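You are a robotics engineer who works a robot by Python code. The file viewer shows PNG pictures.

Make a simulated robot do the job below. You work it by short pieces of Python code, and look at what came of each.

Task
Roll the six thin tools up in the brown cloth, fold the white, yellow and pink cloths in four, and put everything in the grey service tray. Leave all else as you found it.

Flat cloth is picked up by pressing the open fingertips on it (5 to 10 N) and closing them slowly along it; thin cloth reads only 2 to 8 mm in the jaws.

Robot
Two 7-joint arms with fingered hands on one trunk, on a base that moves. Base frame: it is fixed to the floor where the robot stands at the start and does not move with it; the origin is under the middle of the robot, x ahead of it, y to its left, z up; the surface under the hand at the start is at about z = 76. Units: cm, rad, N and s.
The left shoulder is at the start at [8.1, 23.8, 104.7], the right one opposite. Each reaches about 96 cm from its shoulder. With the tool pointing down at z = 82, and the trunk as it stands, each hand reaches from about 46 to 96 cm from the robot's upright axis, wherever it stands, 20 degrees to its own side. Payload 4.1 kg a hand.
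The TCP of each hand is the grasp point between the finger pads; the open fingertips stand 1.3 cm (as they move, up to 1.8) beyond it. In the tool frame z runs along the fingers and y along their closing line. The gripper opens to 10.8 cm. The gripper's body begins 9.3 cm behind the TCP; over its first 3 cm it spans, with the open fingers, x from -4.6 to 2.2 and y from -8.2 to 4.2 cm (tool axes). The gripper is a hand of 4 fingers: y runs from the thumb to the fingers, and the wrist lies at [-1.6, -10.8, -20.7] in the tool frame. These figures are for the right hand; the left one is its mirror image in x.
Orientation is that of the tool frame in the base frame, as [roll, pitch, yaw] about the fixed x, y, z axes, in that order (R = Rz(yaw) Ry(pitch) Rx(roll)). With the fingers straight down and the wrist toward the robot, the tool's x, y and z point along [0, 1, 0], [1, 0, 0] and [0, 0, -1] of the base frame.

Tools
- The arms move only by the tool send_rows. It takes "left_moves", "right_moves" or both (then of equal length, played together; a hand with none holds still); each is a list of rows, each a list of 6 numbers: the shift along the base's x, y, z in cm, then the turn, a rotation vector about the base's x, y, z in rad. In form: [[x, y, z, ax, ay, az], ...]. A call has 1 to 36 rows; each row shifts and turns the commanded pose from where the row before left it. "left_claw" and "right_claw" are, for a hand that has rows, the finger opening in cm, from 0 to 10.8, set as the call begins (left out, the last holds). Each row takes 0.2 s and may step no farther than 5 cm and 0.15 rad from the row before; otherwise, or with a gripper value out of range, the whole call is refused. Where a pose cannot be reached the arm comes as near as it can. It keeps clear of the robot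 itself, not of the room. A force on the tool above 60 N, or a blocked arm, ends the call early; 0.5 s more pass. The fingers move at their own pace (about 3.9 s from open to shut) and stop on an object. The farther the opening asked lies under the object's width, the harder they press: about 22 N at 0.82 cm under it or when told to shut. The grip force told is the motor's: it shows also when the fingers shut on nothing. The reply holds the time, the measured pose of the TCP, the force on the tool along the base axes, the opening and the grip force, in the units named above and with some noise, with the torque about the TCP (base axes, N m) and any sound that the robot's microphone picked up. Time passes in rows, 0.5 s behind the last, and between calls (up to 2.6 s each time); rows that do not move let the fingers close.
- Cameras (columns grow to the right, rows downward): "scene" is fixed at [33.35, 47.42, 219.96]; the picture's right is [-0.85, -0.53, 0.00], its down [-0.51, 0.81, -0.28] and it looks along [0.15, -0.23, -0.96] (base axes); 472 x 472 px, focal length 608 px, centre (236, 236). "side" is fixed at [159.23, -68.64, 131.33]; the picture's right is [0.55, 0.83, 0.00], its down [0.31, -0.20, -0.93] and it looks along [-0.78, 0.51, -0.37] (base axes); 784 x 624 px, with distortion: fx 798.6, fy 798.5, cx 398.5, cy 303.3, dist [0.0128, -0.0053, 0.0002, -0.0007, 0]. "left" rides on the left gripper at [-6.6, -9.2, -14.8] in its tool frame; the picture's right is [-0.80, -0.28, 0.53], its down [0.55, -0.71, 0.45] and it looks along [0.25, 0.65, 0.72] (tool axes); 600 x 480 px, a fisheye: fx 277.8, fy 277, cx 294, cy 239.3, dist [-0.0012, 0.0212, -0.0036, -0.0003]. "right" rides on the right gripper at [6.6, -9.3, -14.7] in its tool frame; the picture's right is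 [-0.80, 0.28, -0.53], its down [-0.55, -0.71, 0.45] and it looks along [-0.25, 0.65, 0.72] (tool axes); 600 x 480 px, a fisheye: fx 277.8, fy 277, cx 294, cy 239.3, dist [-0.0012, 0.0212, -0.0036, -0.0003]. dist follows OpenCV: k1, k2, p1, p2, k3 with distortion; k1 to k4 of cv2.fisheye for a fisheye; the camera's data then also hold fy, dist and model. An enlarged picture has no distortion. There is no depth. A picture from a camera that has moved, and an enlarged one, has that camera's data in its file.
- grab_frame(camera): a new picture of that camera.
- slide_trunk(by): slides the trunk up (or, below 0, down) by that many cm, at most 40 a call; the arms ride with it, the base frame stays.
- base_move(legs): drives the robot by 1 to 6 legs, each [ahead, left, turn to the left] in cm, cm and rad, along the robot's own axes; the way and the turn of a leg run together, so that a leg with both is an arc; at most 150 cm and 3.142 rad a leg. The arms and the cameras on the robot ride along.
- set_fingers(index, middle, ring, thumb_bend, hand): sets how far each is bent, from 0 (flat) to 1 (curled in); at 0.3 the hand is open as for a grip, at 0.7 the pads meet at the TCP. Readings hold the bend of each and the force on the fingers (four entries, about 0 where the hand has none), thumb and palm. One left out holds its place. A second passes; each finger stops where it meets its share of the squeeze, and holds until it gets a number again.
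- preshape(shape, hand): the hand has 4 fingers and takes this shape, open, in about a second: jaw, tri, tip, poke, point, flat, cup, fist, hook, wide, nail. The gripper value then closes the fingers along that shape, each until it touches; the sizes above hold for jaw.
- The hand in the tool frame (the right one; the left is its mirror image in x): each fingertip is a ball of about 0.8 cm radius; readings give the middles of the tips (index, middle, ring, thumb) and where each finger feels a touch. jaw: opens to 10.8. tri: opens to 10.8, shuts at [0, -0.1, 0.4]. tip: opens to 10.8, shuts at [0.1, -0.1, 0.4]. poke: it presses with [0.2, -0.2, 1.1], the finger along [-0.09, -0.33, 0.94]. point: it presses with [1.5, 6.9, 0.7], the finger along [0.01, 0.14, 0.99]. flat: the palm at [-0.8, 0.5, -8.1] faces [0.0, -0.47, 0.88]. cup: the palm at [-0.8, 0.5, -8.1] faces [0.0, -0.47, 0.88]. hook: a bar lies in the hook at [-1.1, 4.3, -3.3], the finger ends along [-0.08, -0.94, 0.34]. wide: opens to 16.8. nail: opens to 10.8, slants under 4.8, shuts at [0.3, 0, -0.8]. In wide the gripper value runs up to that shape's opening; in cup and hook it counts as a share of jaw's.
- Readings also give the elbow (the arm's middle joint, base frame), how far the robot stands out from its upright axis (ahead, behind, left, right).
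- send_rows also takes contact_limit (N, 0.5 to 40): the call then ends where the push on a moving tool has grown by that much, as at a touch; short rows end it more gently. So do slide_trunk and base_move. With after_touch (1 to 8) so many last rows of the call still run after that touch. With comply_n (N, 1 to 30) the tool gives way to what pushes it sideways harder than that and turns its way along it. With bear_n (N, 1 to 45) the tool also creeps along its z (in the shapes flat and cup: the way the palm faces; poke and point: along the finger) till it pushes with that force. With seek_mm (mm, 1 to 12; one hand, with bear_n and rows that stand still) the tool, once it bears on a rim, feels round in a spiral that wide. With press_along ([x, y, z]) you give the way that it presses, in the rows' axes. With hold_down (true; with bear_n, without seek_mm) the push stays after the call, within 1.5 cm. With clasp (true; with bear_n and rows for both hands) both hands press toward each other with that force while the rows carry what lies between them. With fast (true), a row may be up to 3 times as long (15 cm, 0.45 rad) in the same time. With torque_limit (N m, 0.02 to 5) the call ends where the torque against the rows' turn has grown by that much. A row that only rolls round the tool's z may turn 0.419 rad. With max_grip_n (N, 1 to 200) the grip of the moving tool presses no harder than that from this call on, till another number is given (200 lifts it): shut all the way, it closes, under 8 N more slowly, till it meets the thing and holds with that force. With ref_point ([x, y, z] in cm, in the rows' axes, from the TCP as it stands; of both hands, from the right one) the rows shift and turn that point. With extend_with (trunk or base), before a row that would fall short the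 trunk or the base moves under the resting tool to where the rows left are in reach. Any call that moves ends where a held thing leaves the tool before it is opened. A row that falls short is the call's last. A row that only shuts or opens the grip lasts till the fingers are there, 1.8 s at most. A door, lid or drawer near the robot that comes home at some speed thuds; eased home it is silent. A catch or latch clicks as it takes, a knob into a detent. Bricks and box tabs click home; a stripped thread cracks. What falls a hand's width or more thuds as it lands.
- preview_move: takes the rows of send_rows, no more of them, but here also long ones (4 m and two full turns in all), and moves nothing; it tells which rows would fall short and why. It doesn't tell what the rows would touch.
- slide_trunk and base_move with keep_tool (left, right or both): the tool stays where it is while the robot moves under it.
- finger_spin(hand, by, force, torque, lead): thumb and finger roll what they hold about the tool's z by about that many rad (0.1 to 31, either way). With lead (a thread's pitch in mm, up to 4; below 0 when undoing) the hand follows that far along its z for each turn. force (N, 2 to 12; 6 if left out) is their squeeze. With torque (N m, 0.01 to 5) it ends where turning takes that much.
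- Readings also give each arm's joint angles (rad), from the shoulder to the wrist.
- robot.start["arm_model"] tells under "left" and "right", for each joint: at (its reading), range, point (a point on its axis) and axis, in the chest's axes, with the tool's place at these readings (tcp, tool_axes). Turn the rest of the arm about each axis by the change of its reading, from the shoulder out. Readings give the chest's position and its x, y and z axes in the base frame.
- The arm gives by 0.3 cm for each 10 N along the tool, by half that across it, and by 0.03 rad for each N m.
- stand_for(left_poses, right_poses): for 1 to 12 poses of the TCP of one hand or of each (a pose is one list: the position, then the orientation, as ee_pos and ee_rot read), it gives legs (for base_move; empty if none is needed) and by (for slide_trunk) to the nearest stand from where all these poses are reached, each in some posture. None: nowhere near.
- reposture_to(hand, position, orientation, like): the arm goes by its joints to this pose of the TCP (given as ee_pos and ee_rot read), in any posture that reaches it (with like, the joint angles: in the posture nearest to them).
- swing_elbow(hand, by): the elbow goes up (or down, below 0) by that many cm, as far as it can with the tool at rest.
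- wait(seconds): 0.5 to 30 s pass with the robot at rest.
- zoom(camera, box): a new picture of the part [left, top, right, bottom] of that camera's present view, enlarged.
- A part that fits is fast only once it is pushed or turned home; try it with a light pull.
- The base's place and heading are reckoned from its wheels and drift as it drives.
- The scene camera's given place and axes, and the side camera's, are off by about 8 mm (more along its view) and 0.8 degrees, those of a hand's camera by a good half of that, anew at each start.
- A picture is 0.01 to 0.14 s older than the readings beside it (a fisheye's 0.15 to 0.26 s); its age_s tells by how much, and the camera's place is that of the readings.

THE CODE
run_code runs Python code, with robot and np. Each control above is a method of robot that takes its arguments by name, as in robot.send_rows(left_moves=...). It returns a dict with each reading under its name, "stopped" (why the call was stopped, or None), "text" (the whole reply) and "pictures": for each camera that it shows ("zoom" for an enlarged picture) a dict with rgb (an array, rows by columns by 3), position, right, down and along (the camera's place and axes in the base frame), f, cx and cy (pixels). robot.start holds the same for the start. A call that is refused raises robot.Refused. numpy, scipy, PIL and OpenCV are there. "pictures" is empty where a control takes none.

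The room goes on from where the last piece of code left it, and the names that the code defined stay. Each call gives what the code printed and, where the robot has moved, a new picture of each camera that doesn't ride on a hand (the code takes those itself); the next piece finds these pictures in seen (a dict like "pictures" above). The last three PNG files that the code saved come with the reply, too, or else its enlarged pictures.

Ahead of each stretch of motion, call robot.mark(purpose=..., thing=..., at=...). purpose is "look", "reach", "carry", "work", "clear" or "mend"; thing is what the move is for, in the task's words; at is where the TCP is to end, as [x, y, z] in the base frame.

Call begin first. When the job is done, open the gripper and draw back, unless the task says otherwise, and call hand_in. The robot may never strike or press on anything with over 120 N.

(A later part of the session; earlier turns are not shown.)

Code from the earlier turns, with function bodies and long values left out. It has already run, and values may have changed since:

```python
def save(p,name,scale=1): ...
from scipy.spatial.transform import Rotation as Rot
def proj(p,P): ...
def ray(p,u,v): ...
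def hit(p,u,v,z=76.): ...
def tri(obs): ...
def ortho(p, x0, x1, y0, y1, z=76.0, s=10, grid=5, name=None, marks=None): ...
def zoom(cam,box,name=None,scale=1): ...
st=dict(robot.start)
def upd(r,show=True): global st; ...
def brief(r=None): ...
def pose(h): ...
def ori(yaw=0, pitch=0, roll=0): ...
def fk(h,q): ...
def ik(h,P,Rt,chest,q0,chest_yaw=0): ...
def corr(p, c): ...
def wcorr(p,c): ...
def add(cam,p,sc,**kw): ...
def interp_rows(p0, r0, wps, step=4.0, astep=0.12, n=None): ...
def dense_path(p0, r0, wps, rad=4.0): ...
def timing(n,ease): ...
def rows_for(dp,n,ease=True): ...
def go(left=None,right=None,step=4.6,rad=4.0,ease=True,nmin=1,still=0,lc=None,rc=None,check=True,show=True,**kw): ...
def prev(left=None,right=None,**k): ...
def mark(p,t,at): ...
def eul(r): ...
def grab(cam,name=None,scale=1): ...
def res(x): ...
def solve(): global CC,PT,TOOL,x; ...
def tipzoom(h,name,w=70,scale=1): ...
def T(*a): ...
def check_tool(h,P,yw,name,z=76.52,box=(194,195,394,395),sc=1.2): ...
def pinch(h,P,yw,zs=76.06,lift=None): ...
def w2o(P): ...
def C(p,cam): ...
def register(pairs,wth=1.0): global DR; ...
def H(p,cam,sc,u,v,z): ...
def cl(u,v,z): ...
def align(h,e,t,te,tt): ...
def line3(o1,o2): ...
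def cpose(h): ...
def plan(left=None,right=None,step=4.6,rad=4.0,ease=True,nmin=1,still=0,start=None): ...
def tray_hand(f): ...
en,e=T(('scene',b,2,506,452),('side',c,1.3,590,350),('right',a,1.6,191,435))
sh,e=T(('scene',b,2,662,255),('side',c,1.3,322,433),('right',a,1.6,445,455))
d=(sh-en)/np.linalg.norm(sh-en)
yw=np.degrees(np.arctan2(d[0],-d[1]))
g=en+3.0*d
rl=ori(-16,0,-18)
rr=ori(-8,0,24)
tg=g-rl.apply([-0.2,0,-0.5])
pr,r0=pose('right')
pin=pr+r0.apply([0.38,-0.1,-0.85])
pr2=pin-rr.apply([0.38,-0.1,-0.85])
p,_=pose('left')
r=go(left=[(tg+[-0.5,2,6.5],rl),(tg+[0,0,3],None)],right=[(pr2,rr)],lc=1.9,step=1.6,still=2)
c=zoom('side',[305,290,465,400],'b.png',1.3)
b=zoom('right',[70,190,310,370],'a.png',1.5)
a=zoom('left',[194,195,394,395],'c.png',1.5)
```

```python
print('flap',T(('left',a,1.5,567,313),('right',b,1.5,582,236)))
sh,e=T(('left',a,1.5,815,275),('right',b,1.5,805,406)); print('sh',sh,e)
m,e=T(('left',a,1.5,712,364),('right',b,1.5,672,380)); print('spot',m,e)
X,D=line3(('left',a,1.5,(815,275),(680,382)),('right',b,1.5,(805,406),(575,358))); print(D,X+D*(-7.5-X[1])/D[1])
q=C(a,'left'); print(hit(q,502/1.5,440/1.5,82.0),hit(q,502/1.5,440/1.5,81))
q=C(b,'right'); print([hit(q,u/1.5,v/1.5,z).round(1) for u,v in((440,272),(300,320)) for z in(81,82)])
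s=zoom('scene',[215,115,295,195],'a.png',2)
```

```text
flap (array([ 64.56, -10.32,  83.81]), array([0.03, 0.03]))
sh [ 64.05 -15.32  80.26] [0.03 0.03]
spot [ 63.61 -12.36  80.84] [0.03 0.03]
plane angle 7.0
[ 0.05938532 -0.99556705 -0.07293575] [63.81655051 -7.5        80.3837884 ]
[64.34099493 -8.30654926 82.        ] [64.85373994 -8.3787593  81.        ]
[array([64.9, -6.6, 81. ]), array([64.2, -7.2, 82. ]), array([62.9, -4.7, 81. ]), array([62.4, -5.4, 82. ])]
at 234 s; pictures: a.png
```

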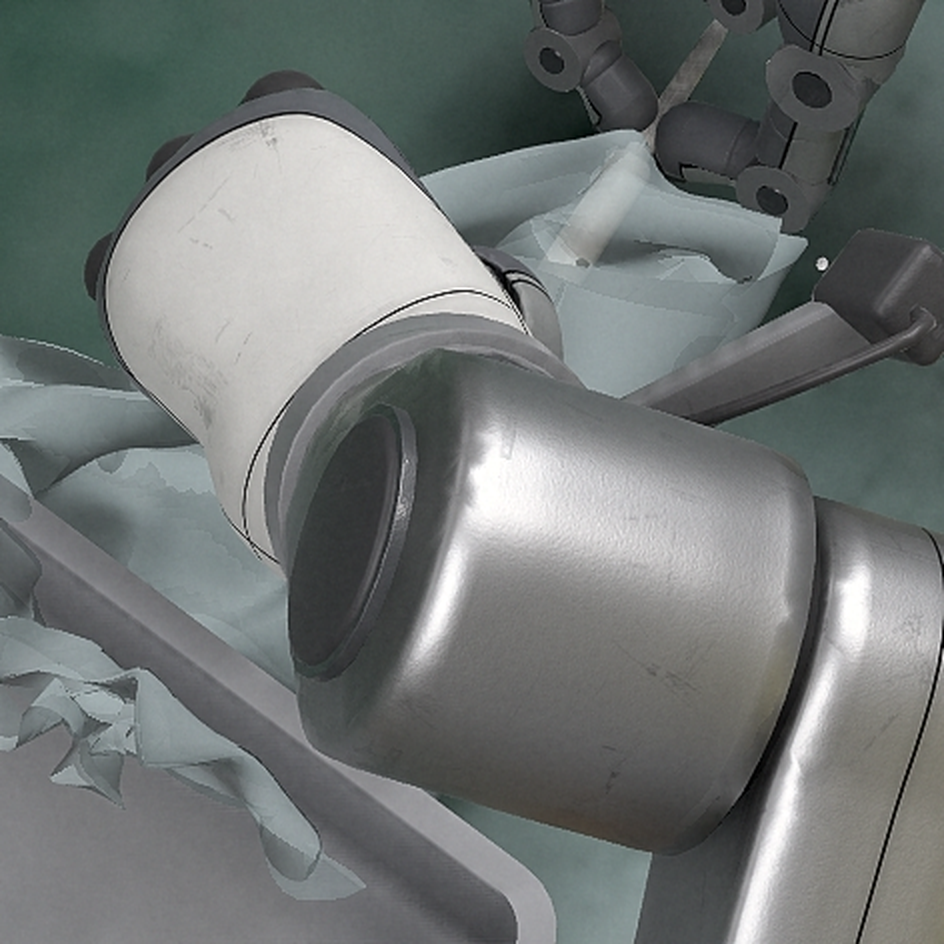

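```python
rl=ori(-24,0,-26); rr=ori(-24,0,30)
pr,r0=pose('right'); pin=pr+r0.apply([0.38,-0.1,-0.85])+[4,0.3,0]; pr2=pin-rr.apply([0.38,-0.1,-0.85])
tg=np.array([68.5,-6.8,84.8])
print('cams',tg+rl.apply([-6.6,-9.2,-14.8]),pr2+rr.apply([6.6,-9.3,-14.7]))
p,_=pose('left')
r=go(left=[(p+[0.5,0.5,2.2],None),(tg,rl)],right=[(pr2,rr)],step=1.2,still=1)
print(r['left_finger forces'],r['right_finger forces'])
c=zoom('side',[305,290,465,400],'b.png',1.3); b=zoom('right',[70,190,310,370],'a.png',1.5); a=zoom('left',[194,195,394,395],'c.png',1.5)
```

```text
cams [ 60.32146727  -2.55022657 100.99540145] [ 59.3739268  -13.79820922  94.80584875]
t=238.8 stopped=None
 L p=[68.52, -6.71, 84.85] r=[3.142, 0.452, 1.157] F=[-1.9, -0.3, 1.3] gap=1.85 g=0.1 elb=[40.2, 32.2, 95.7]
 R p=[68.49, -16.1, 78.8] r=[3.138, -0.518, 1.154] F=[-0.3, 0.4, -1.3] gap=0.33 g=11.8 elb=[28.2, -44.5, 92.0]
[0.0, 0.0, 0.1, 0.0, 0.0, 0.0] [10.1, 0.1, 0.0, 0.0, 10.4, 0.0]
at 240 s; pictures: scene, side, b.png, a.png, c.png
```

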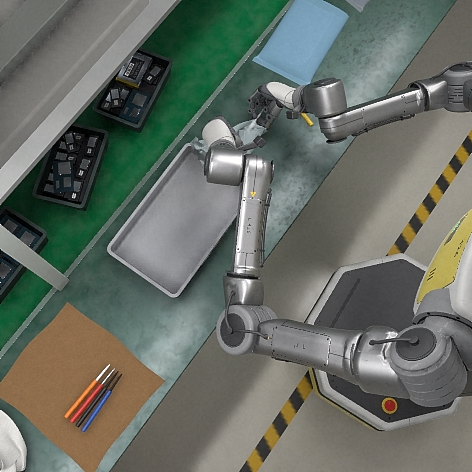

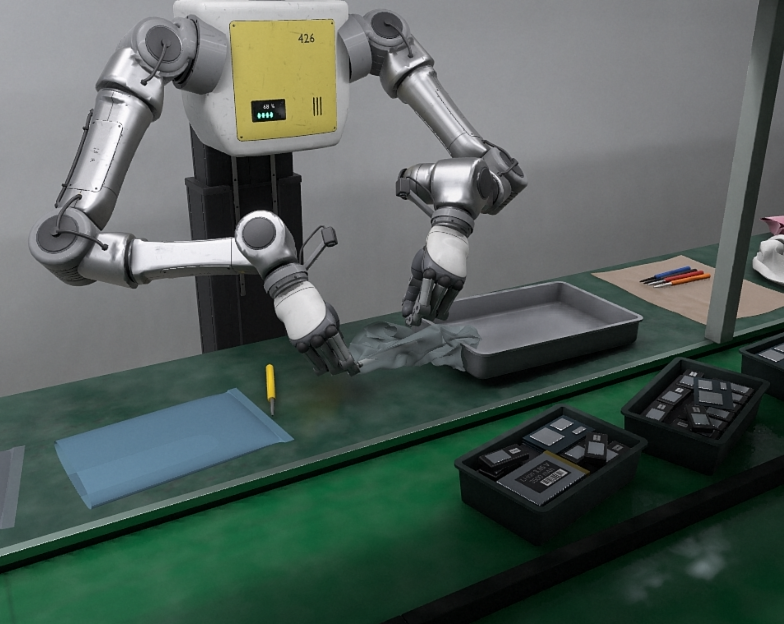

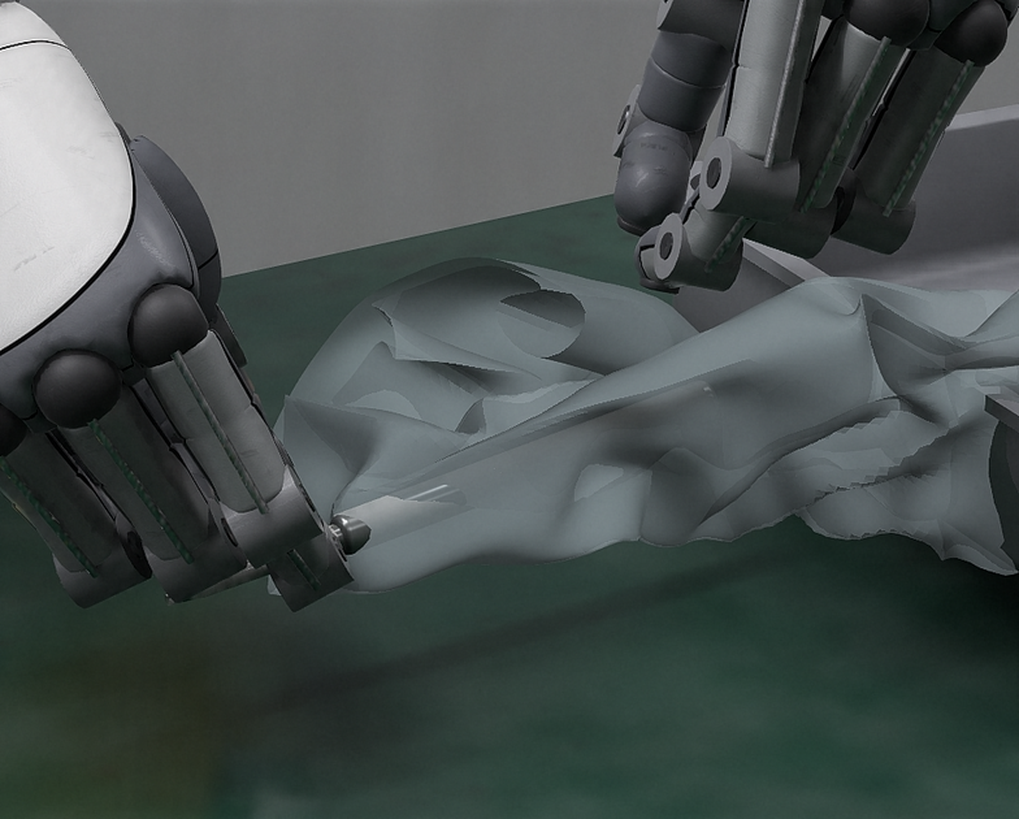

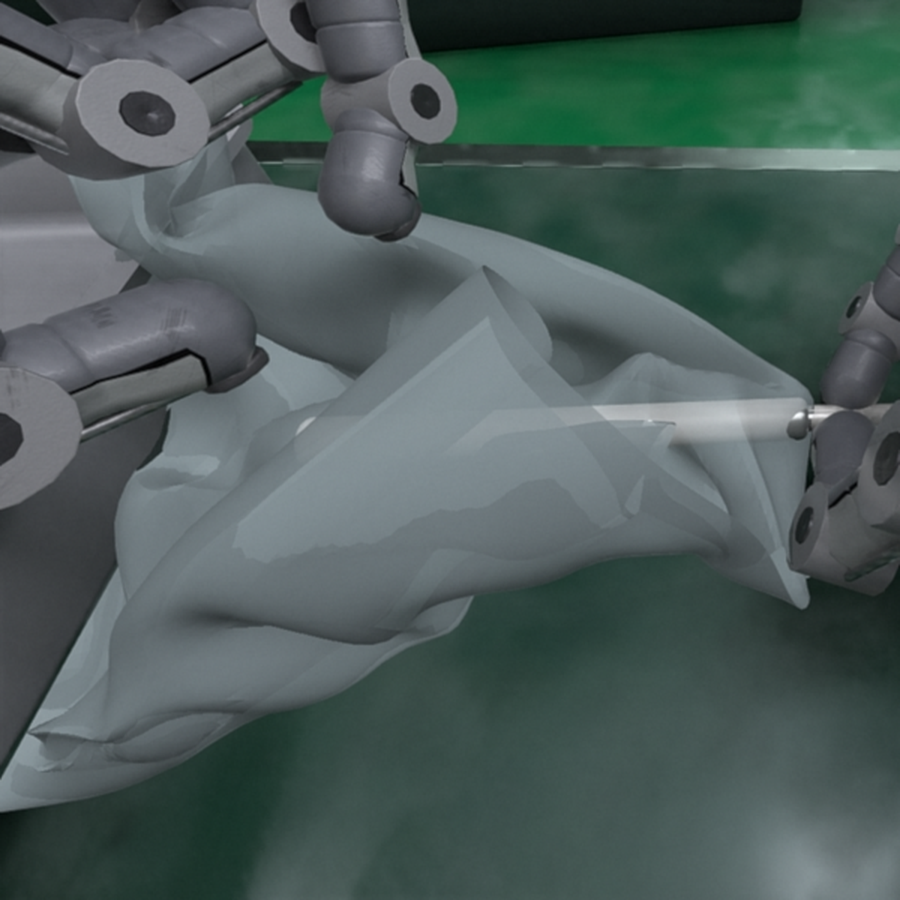

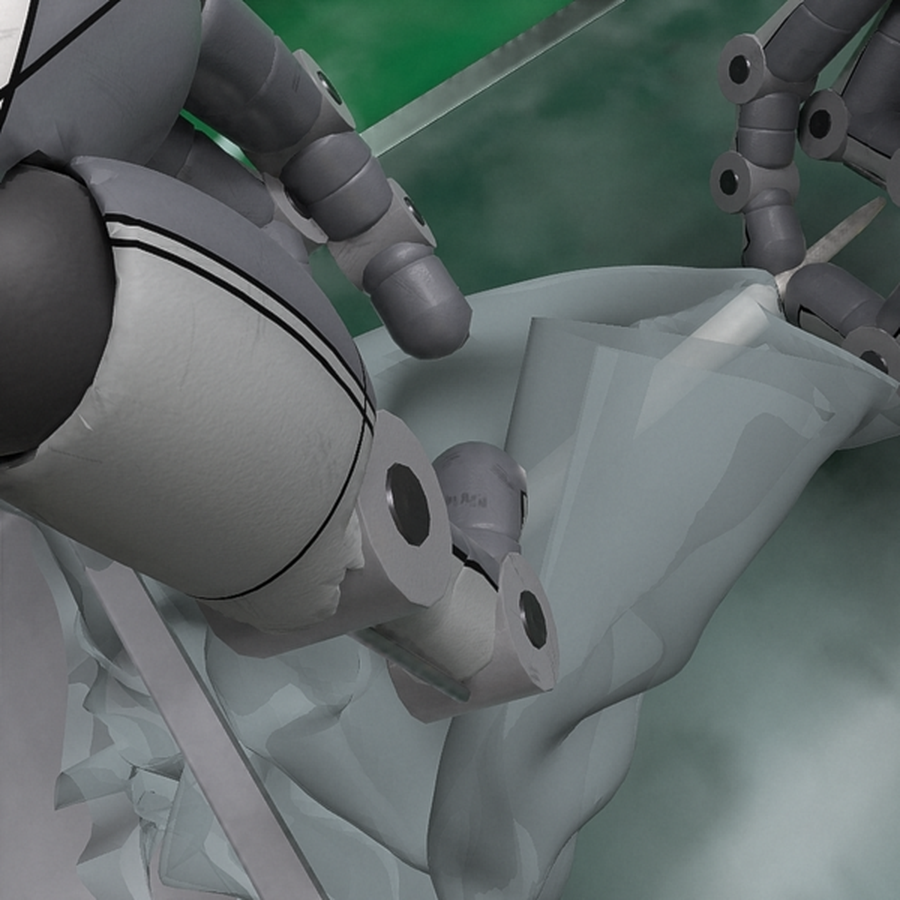

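```python
print('flap',T(('left',a,1.5,532,318),('right',b,1.5,485,267)))
sh,e=T(('left',a,1.5,768,292),('right',b,1.5,803,420),('side',c,1.3,340,537)); print('sh',sh,e)
X,D=line3(('side',c,1.3,(340,537),(460,497)),('right',b,1.5,(803,420),(305,440))); print(D,X+D*(-7.5-X[1])/D[1])
X,D=line3(('side',c,1.3,(340,537),(460,497)),('left',a,1.5,(768,292),(660,385))); print(D,X+D*(-7.5-X[1])/D[1])
print('end',T(('right',b,1.5,300,440),('side',c,1.3,715,400)))
X,D=line3(('left',a,1.5,(532,318),(505,450)),('right',b,1.5,(485,267),(300,425))); print('flap edge',D,[ (X+D*(y-X[1])/D[1]).round(1) for y in(-9,-7,-5)])
s=zoom('scene',[205,105,295,195],'a.png',2)
```

```text
flap (array([69.29, -9.01, 84.38]), array([0.05, 0.05]))
sh [ 68.35 -15.08  79.77] [0.18 0.13 0.08]
plane angle 90.0
[ 0.00175937 -0.9982342  -0.05937491] [68.30522384 -7.5        80.1235081 ]
plane angle 80.0
[ 0.00910348 -0.99844616 -0.05497632] [68.34310927 -7.5        80.14626488]
end (array([68.14, -4.55, 80.54]), array([0.03, 0.03]))
plane angle 36.0
flap edge [ 0.49551375 -0.76633246  0.40890182] [array([69.3, -9. , 84.3]), array([68. , -7. , 83.2]), array([66.7, -5. , 82.2])]
at 242 s; pictures: a.png
```

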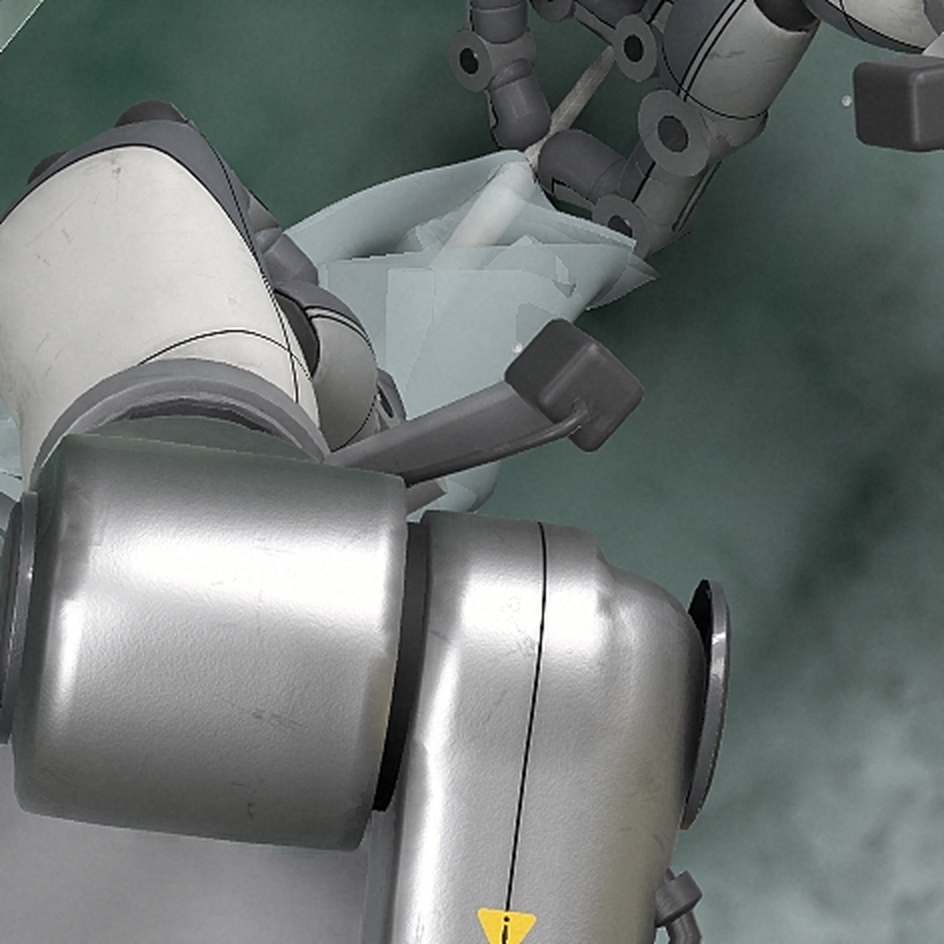

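```python
rl=ori(-10,0,-24)
g=np.array([68.22,-7.7,80.25]); tg=g-rl.apply([-0.15,0,-0.55])
r=go(left=[(tg+[4.2,0.7,4.5],rl),(tg+[4.2,0.4,1.7],None),(tg+[0,0,1.5],None),(tg,None)],step=1.0,rad=1.0,lc=1.7,still=1)
print(r['left_finger forces'],r['right_finger forces'])
c=zoom('side',[325,300,465,400],'b.png',1.3); b=zoom('right',[70,190,310,370],'a.png',1.5); a=zoom('left',[214,215,374,375],'c.png',1.5)
```

```text
t=248.9 stopped=None
 L p=[68.17, -7.85, 79.74] r=[3.14, 0.421, 1.387] F=[0.1, 0.2, 3.4] gap=1.79 g=0.1 elb=[37.1, 29.2, 91.7]
 R p=[68.49, -16.13, 78.79] r=[3.138, -0.518, 1.156] F=[-0.4, 0.0, -1.6] gap=0.33 g=12.2 elb=[28.2, -44.5, 92.0]
[0.0, 0.0, 0.0, 0.1, 0.0, 0.0] [10.2, 0.0, 0.1, 0.1, 10.7, 0.1]
at 250 s; pictures: scene, side, b.png, a.png, c.png
```

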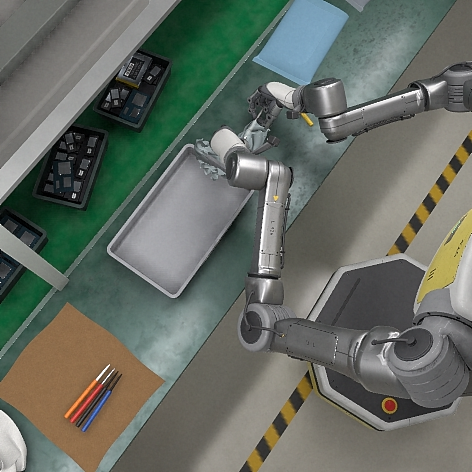

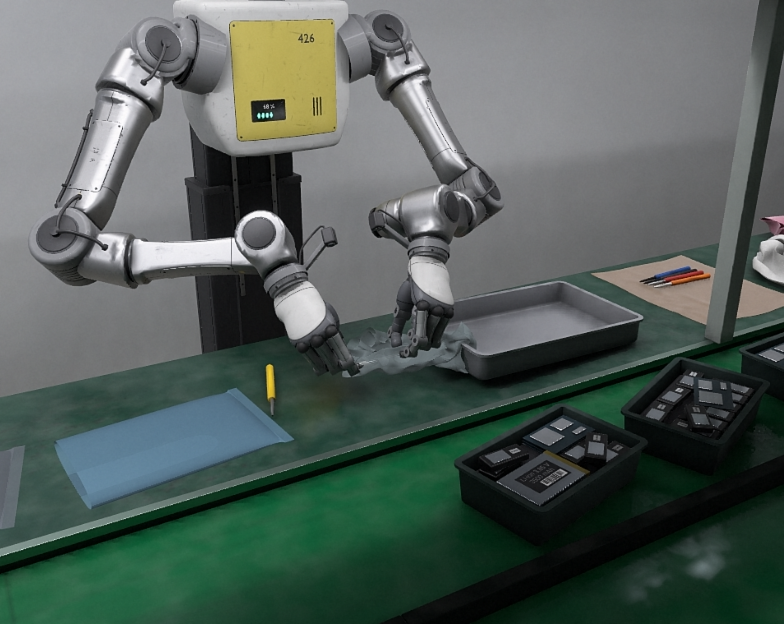

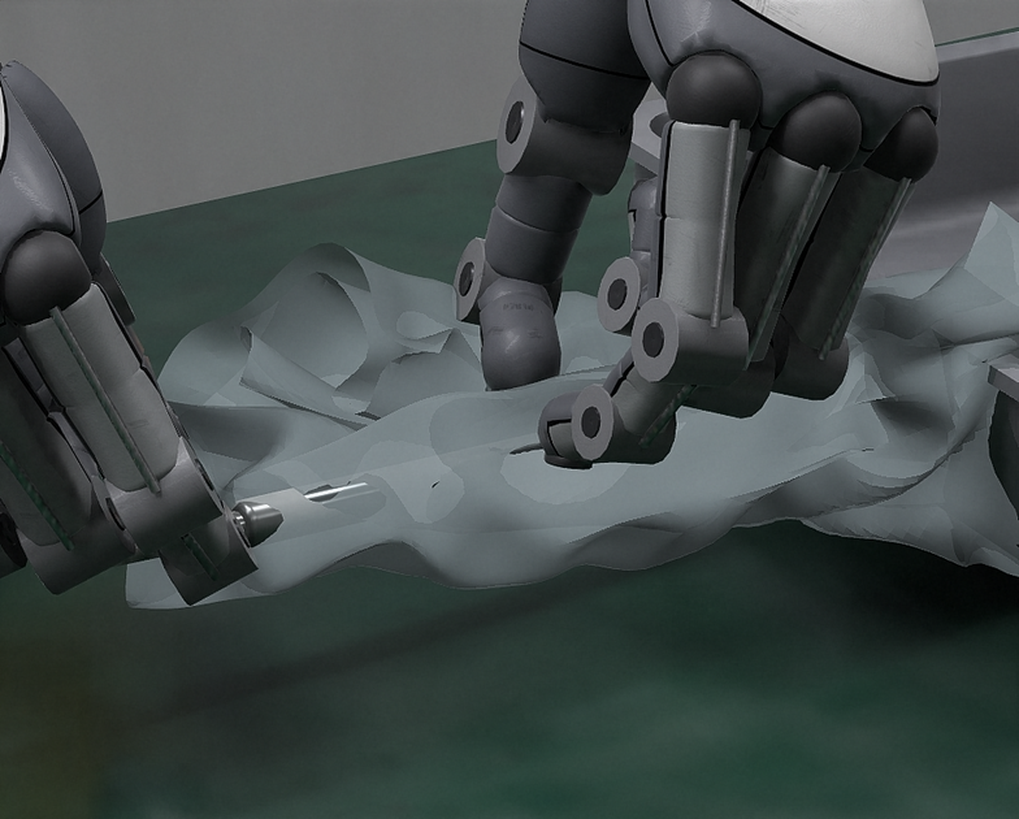

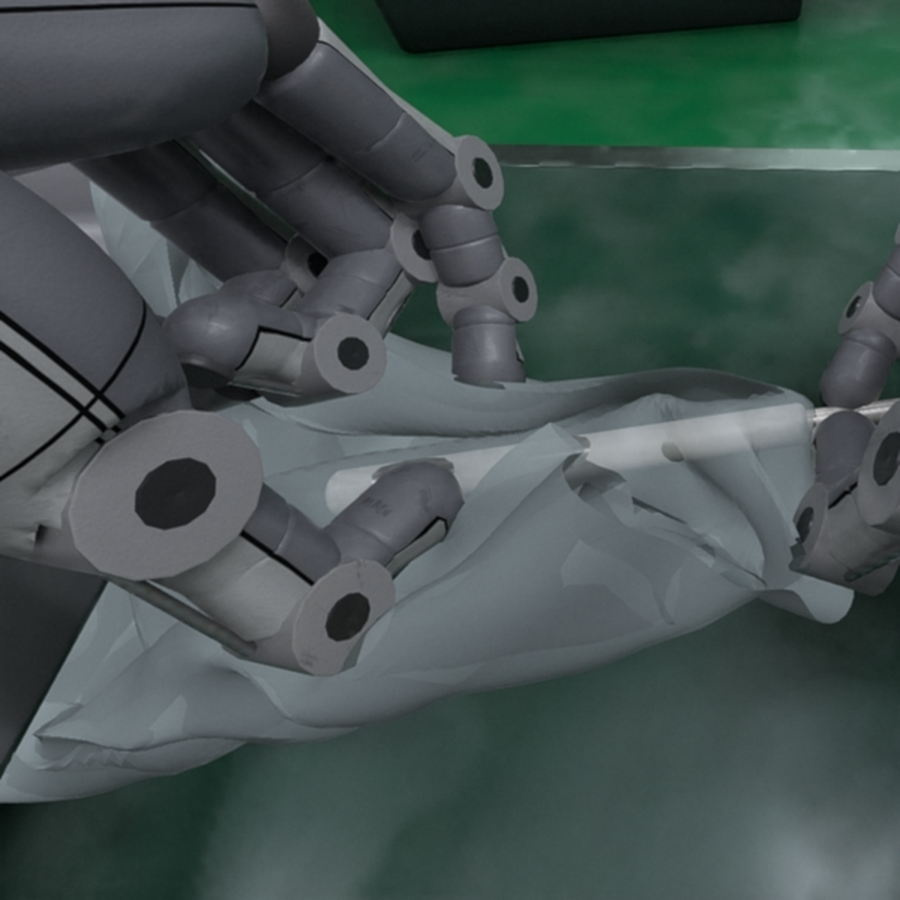

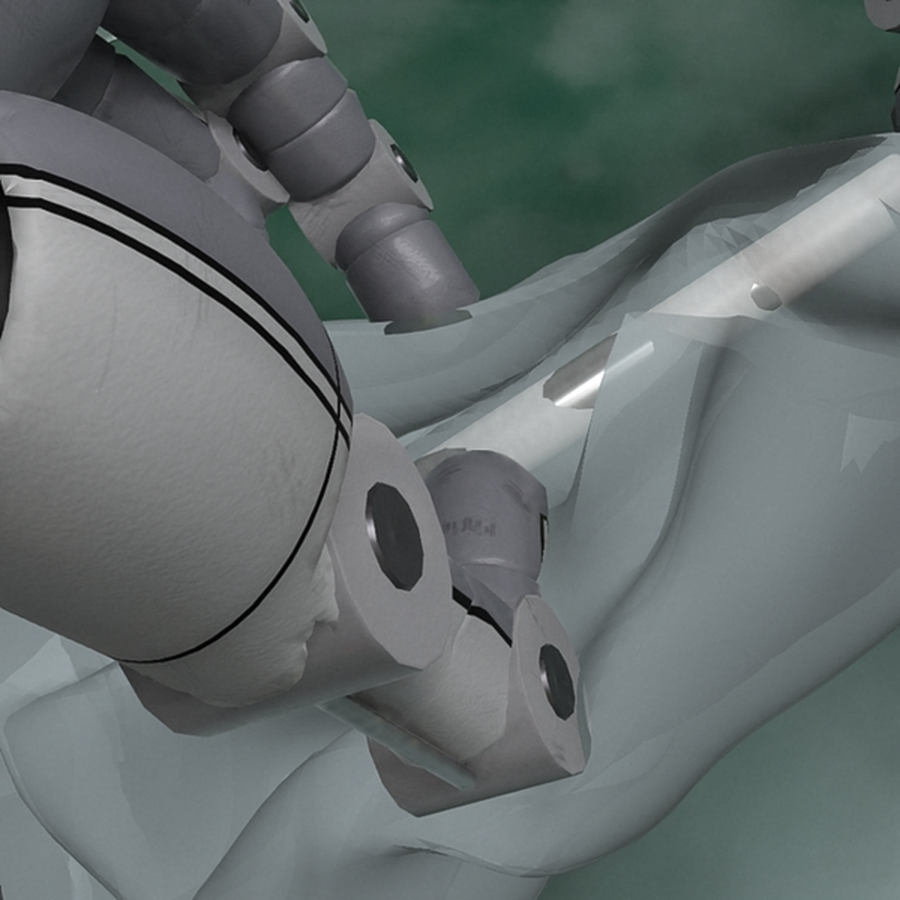

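```python
o1=('side',c,1.3,(245,527),(470,457)); o2=('right',b,1.5,(805,426),(330,492)); o3=('left',a,1.5,(890,186),(500,446))
for u,v in((o1,o2),(o1,o3),(o2,o3)):
    X,D=line3(u,v); print(D.round(3),(X+D*(-7.6-X[1])/D[1]).round(2))
print(T(('left',a,1.5,765,295),('right',b,1.5,672,452)))
p,r_=pose('left'); tips=p+r_.apply(np.array(st['left_fingertips'])); print(tips[[0,3]])
q=C(b,'right'); print(hit(q,330/1.5,492/1.5,79.5),hit(q,330/1.5,492/1.5,79.0),hit(q,330/1.5,492/1.5,80))
```

```text
plane angle 90.0
[ 0.074 -0.997  0.005] [67.72 -7.6  79.42]
plane angle 86.0
[ 0.091 -0.996  0.015] [67.77 -7.6  79.44]
plane angle 4.0
[-0.211  0.949  0.233] [68.12 -7.6  78.74]
(array([ 67.47, -12.05,  80.19]), array([0.04, 0.04]))
[[69.87469484 -8.08386056 80.58298562]
 [66.59795536 -7.21551674 80.63827983]]
[67.46121184 -4.89162245 79.5       ] [67.73436518 -4.60306197 79.        ] [67.18805851 -5.18018293 80.        ]
at 250 s; pictures: none, as the robot has not moved
```

```python
p,_=pose('left'); mid=(tips[0]+tips[3])/2
rl=ori(-4,0,-16); 
def tcp_for(midpt,r,off): return np.array(midpt)-r.apply(off)
offL=[-0.15,0,-0.8]
rr=ori(-20,0,24); pr,r0=pose('right'); pin=pr+r0.apply([0.38,-0.1,-0.85])
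pr2=tcp_for([pin[0],pin[1],78.0],rr,[0.38,-0.1,-0.85])
w1=tcp_for([67.9,-7.6,81.5],rl,offL); w2=tcp_for([67.8,-7.6,78.6],rl,offL)
print('cams',w2+rl.apply([-6.6,-9.2,-14.8]),pr2+rr.apply([6.6,-9.3,-14.7]))
```

```text
cams [58.45909584 -9.29375232 93.83552469] [ 59.73076662 -12.97875066  93.18250651]
at 250 s; pictures: none, as the robot has not moved
```

```python
rl=ori(-9,0,-22); rr=ori(-20,0,27)
pr2=tcp_for([pin[0],pin[1],78.3],rr,[0.38,-0.1,-0.85])
w1=tcp_for([67.9,-7.6,81.4],rl,offL); w2=tcp_for([67.9,-7.6,78.8],rl,offL)
print('cams',w2+rl.apply([-6.6,-9.2,-14.8]),pr2+rr.apply([6.6,-9.3,-14.7]))
r=go(left=[(w1,rl),(w2,None)],right=[(None,None),(pr2,rr)],step=0.6,rad=0.3,lc=1.2,still=1)
print(r['left_finger forces'],r['right_finger forces'])
c=zoom('side',[325,310,465,410],'b.png',1.3); b=zoom('right',[70,190,310,370],'a.png',1.5); a=zoom('left',[214,215,374,375],'c.png',1.5)
p,r_=pose('left'); tips=p+r_.apply(np.array(st['left_fingertips'])); print(tips[[0,3]])
```

```text
cams [58.69815597 -6.88758702 94.19678649] [ 59.45897755 -13.72548499  93.46426127]
t=254.7 stopped=None
 L p=[67.93, -7.78, 78.11] r=[-3.142, 0.384, 1.415] F=[1.1, 0.3, 6.2] gap=0.64 g=0.4 elb=[36.7, 28.7, 91.4]
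 R p=[68.48, -16.08, 77.42] r=[3.136, -0.473, 1.224] F=[-0.4, -0.5, -0.1] gap=0.33 g=12.2 elb=[28.8, -44.8, 92.6]
[0.1, 0.1, 0.1, 0.1, 0.0, 0.0] [9.6, 0.1, 0.1, 0.0, 9.9, 0.0]
[[69.02470231 -7.96209359 78.91266355]
 [66.99299311 -7.55626305 79.07128033]]
at 256 s; pictures: scene, side, b.png, a.png, c.png
```

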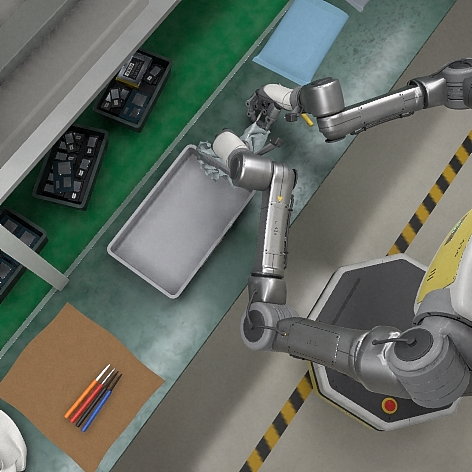

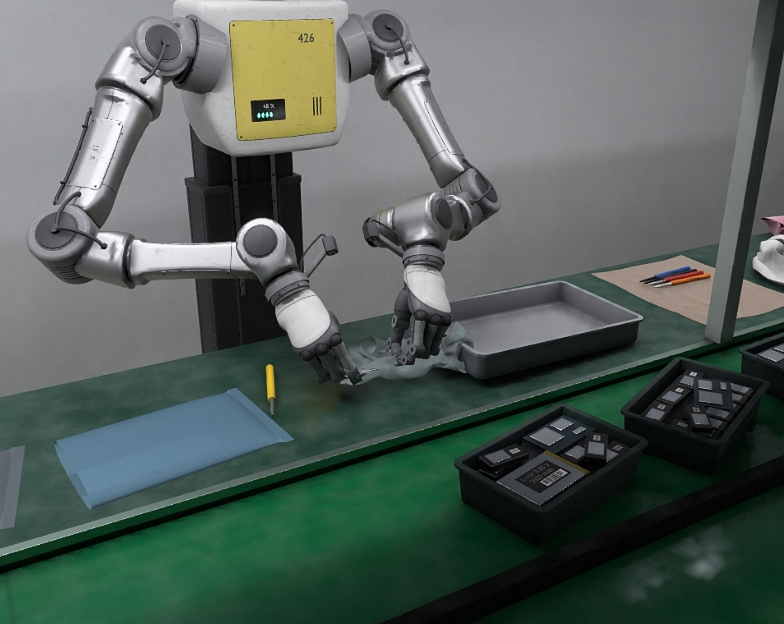

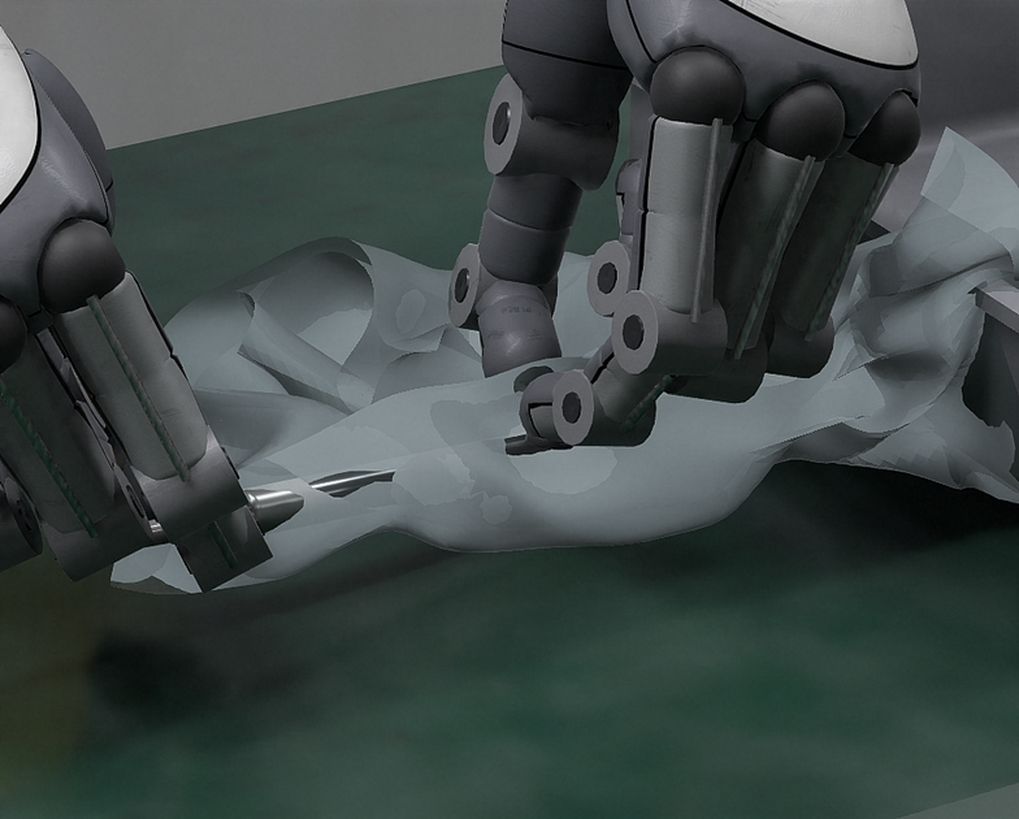

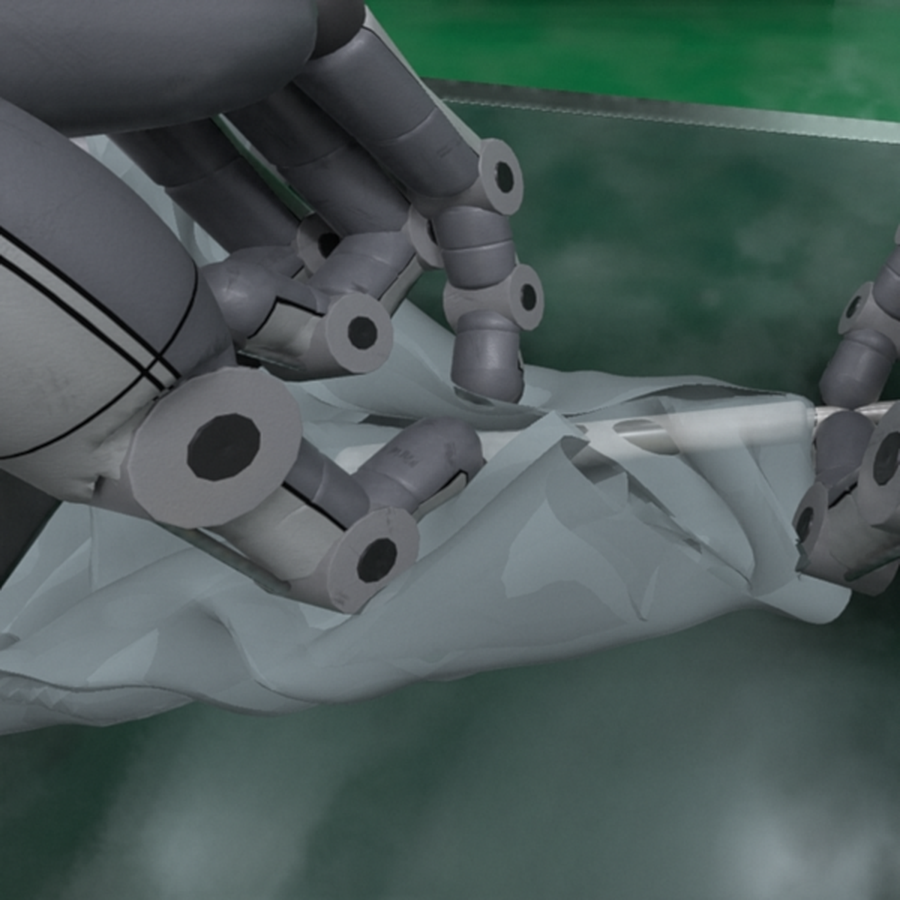

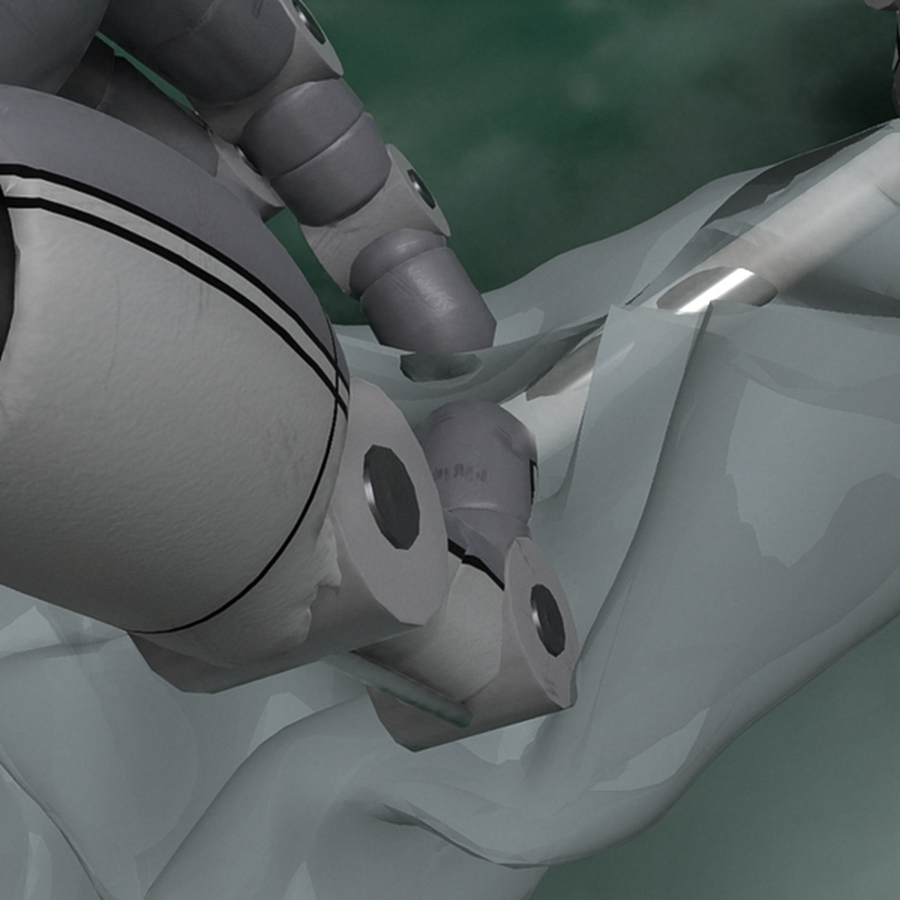

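```python
o1=('side',c,1.3,(255,513),(395,482)); o2=('right',b,1.5,(805,424),(345,466)); o3=('left',a,1.5,(890,162),(520,435))
for u,v in((o1,o2),(o1,o3),(o2,o3)):
    X,D=line3(u,v); print(D.round(3),(X+D*(-7.7-X[1])/D[1]).round(2))
print(T(('left',a,1.5,715,290),('right',b,1.5,645,432)))
pr,r0=pose('right'); pin=pr+r0.apply([0.38,-0.1,-0.85]); print(pin)
q=C(b,'right'); print([hit(q,337/1.5,467/1.5,z).round(2) for z in(77.2,77.7,78.2)])
print(st['left_torque'],st['left_wrist_force'])
```

```text
plane angle 89.0
[ 0.064 -0.994  0.089] [67.77 -7.7  77.43]
plane angle 88.0
[ 0.104 -0.988  0.111] [67.69 -7.7  77.39]
plane angle 4.0
[-0.385  0.768  0.512] [66.86 -7.7  79.01]
(array([ 67.62, -11.42,  78.73]), array([0., 0.]))
[ 68.36493634 -16.09018382  78.34927748]
[array([67.54, -4.58, 77.2 ]), array([67.28, -4.86, 77.7 ]), array([67.03, -5.14, 78.2 ])]
[0.14, -0.02, 0.05] [1.1, 0.3, 6.2]
at 256 s; pictures: none, as the robot has not moved
```

```python
r=upd(robot.send_rows(left_moves=[[-0.12,0,-0.1,0,0,0]]*3+[[0,0,-0.3,0,0,0]]*4,left_claw=1.6,contact_limit=12))
print(r['left_finger forces'],r['right_finger forces'])
c=zoom('side',[325,310,465,410],'b.png',1.3); b=zoom('right',[70,190,310,370],'a.png',1.5); a=zoom('left',[214,215,374,375],'c.png',1.5)
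p,r_=pose('left'); tips=p+r_.apply(np.array(st['left_fingertips'])); print(tips[[0,3]])
```

```text
t=260.1 stopped=None
 L p=[67.65, -7.72, 77.14] r=[3.14, 0.381, 1.415] F=[1.5, 1.8, 16.1] gap=1.46 g=3.3 elb=[36.2, 28.7, 90.9]
 R p=[68.44, -16.09, 77.41] r=[3.136, -0.473, 1.226] F=[-0.9, -1.0, -1.2] gap=0.32 g=11.8 elb=[28.8, -44.8, 92.6]
[0.0, 0.0, 0.1, 0.0, 2.3, 0.1] [9.6, 0.1, 0.0, 0.0, 11.1, 0.1]
[[68.9259169  -7.8364539  78.10003883]
 [66.65267924 -7.29085718 78.26919783]]
at 261 s; pictures: scene, side, b.png, a.png, c.png
```

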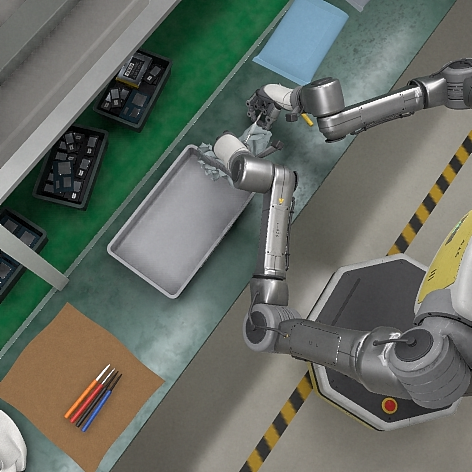

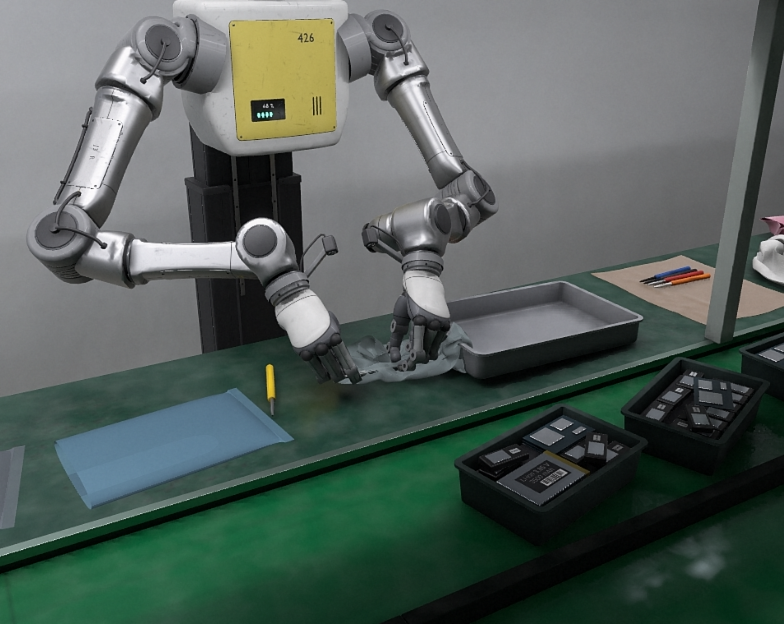

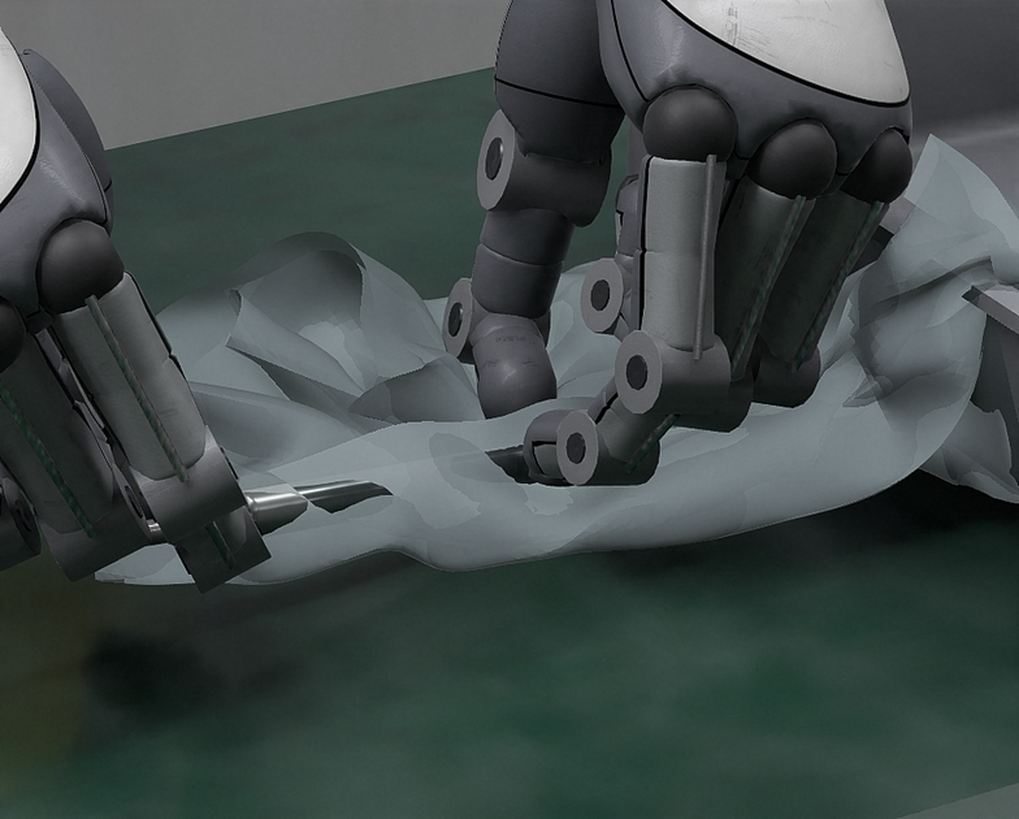

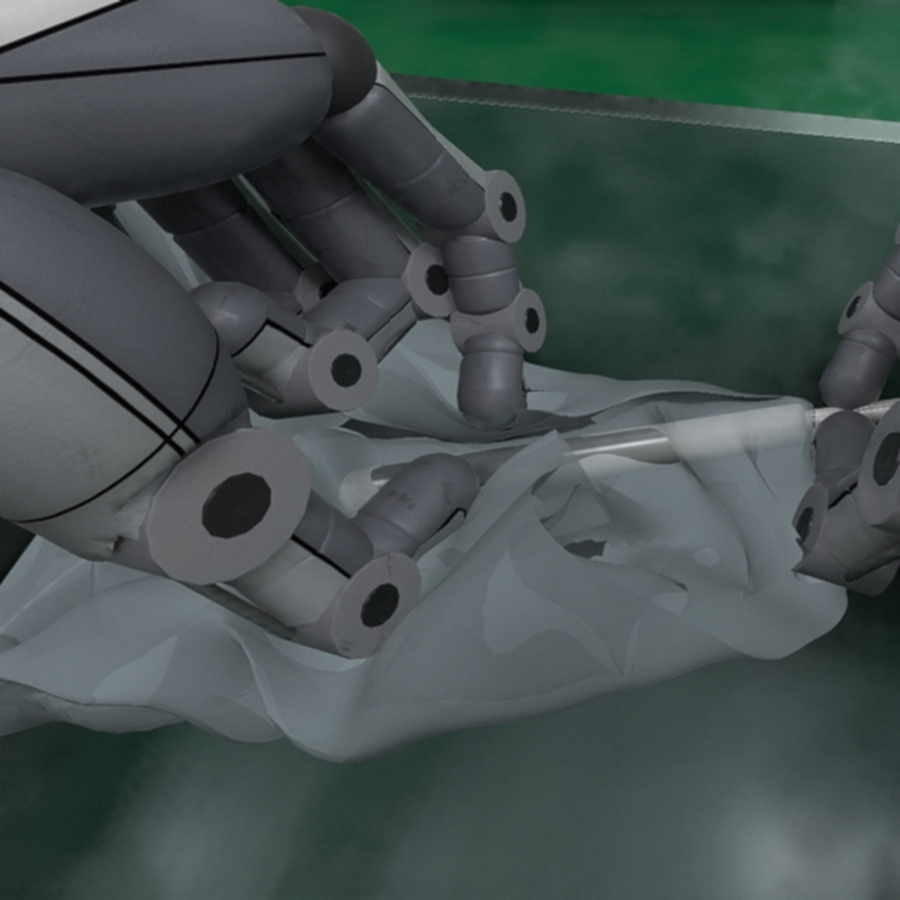

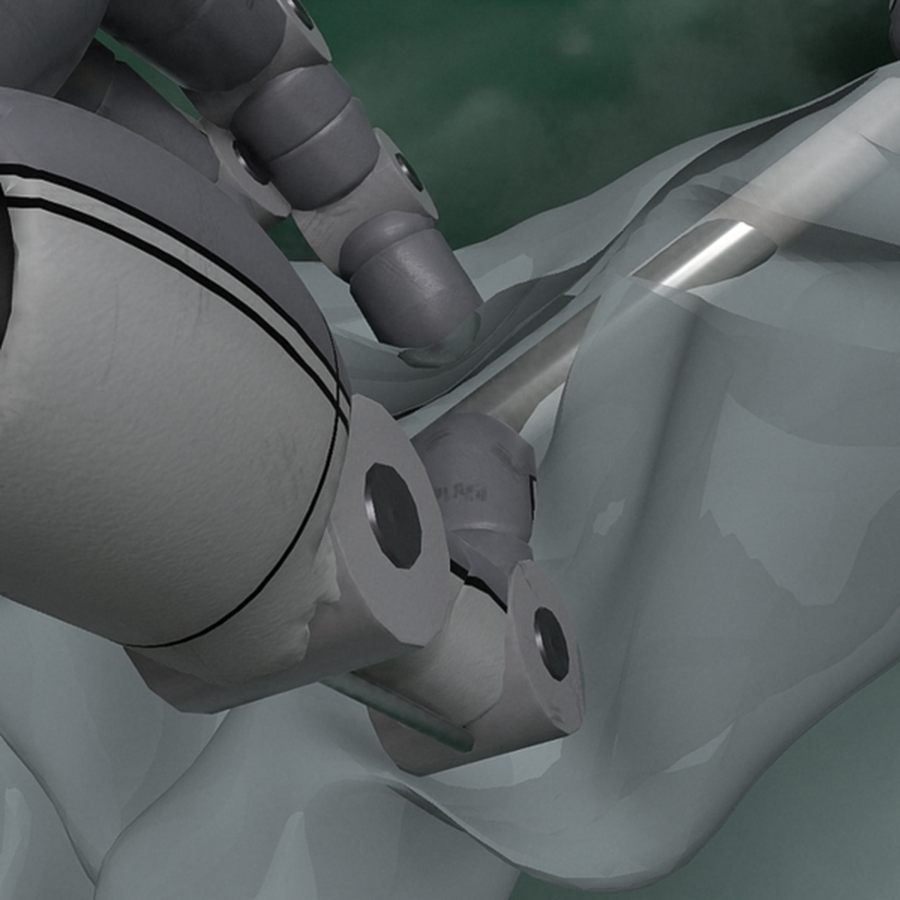

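```python
offR=[0.38,-0.1,-0.85]
pr,r0=pose('right'); pin=pr+r0.apply(offR)
rr1=ori(-20,0,40); rr2=ori(-18,0,72)
w1=tcp_for([68.2,-16.2,81.5],rr1,offR); w2=tcp_for([68,-16.0,83.6],rr2,offR)
p,_=pose('left')
Lw=[(p+[0,0,5],None),([69,-3,92],ori(-8,0,-12))]
prev(left=Lw,right=[(w1,rr1),(w2,rr2)],step=2)
r=go(left=Lw,right=[(None,None),(w1,rr1),(w2,rr2)],step=2,lc=2.2,still=1)
print(r['right_finger forces'],r['right_joint angles'])
c=zoom('side',[275,260,475,410],'b.png',1.3); b=zoom('right',[70,140,330,400],'a.png',1.5); a=grab('left','c.png',1.6)
```

```text
every row is in reach
left fingertips at the last pose, as now bent (base frame): [[70.4, -3.3, 92.9], [68.7, -1.0, 97.0], [68.6, 1.0, 97.6], [67.7, -2.9, 93.1]]
right fingertips at the last pose, as now bent (base frame): [[68.9, -16.1, 83.8], [66.2, -21.3, 84.0], [65.6, -22.4, 82.6], [67.3, -15.9, 83.5]]
t=266.6 stopped=stopped in row 13 (right hand): the held thing left the tool; the commanded pose is now the measured one
 L p=[68.89, -3.04, 92.13] r=[3.142, 0.211, 1.429] F=[0.6, 0.4, -0.6] gap=2.3 g=0.1 elb=[42.3, 30.8, 98.0]
 R p=[68.41, -15.43, 82.98] r=[-3.125, -1.257, 1.239] F=[0.0, -0.8, -2.6] gap=0.0 g=11.2 elb=[20.4, -44.8, 88.7]
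[0.0, 0.0, 0.1, 0.0, 0.1, 0.0] [0.173, 0.648, -0.56, 1.808, 0.384, -0.271, 1.641]
at 267 s; pictures: scene, side, b.png, a.png, c.png
```

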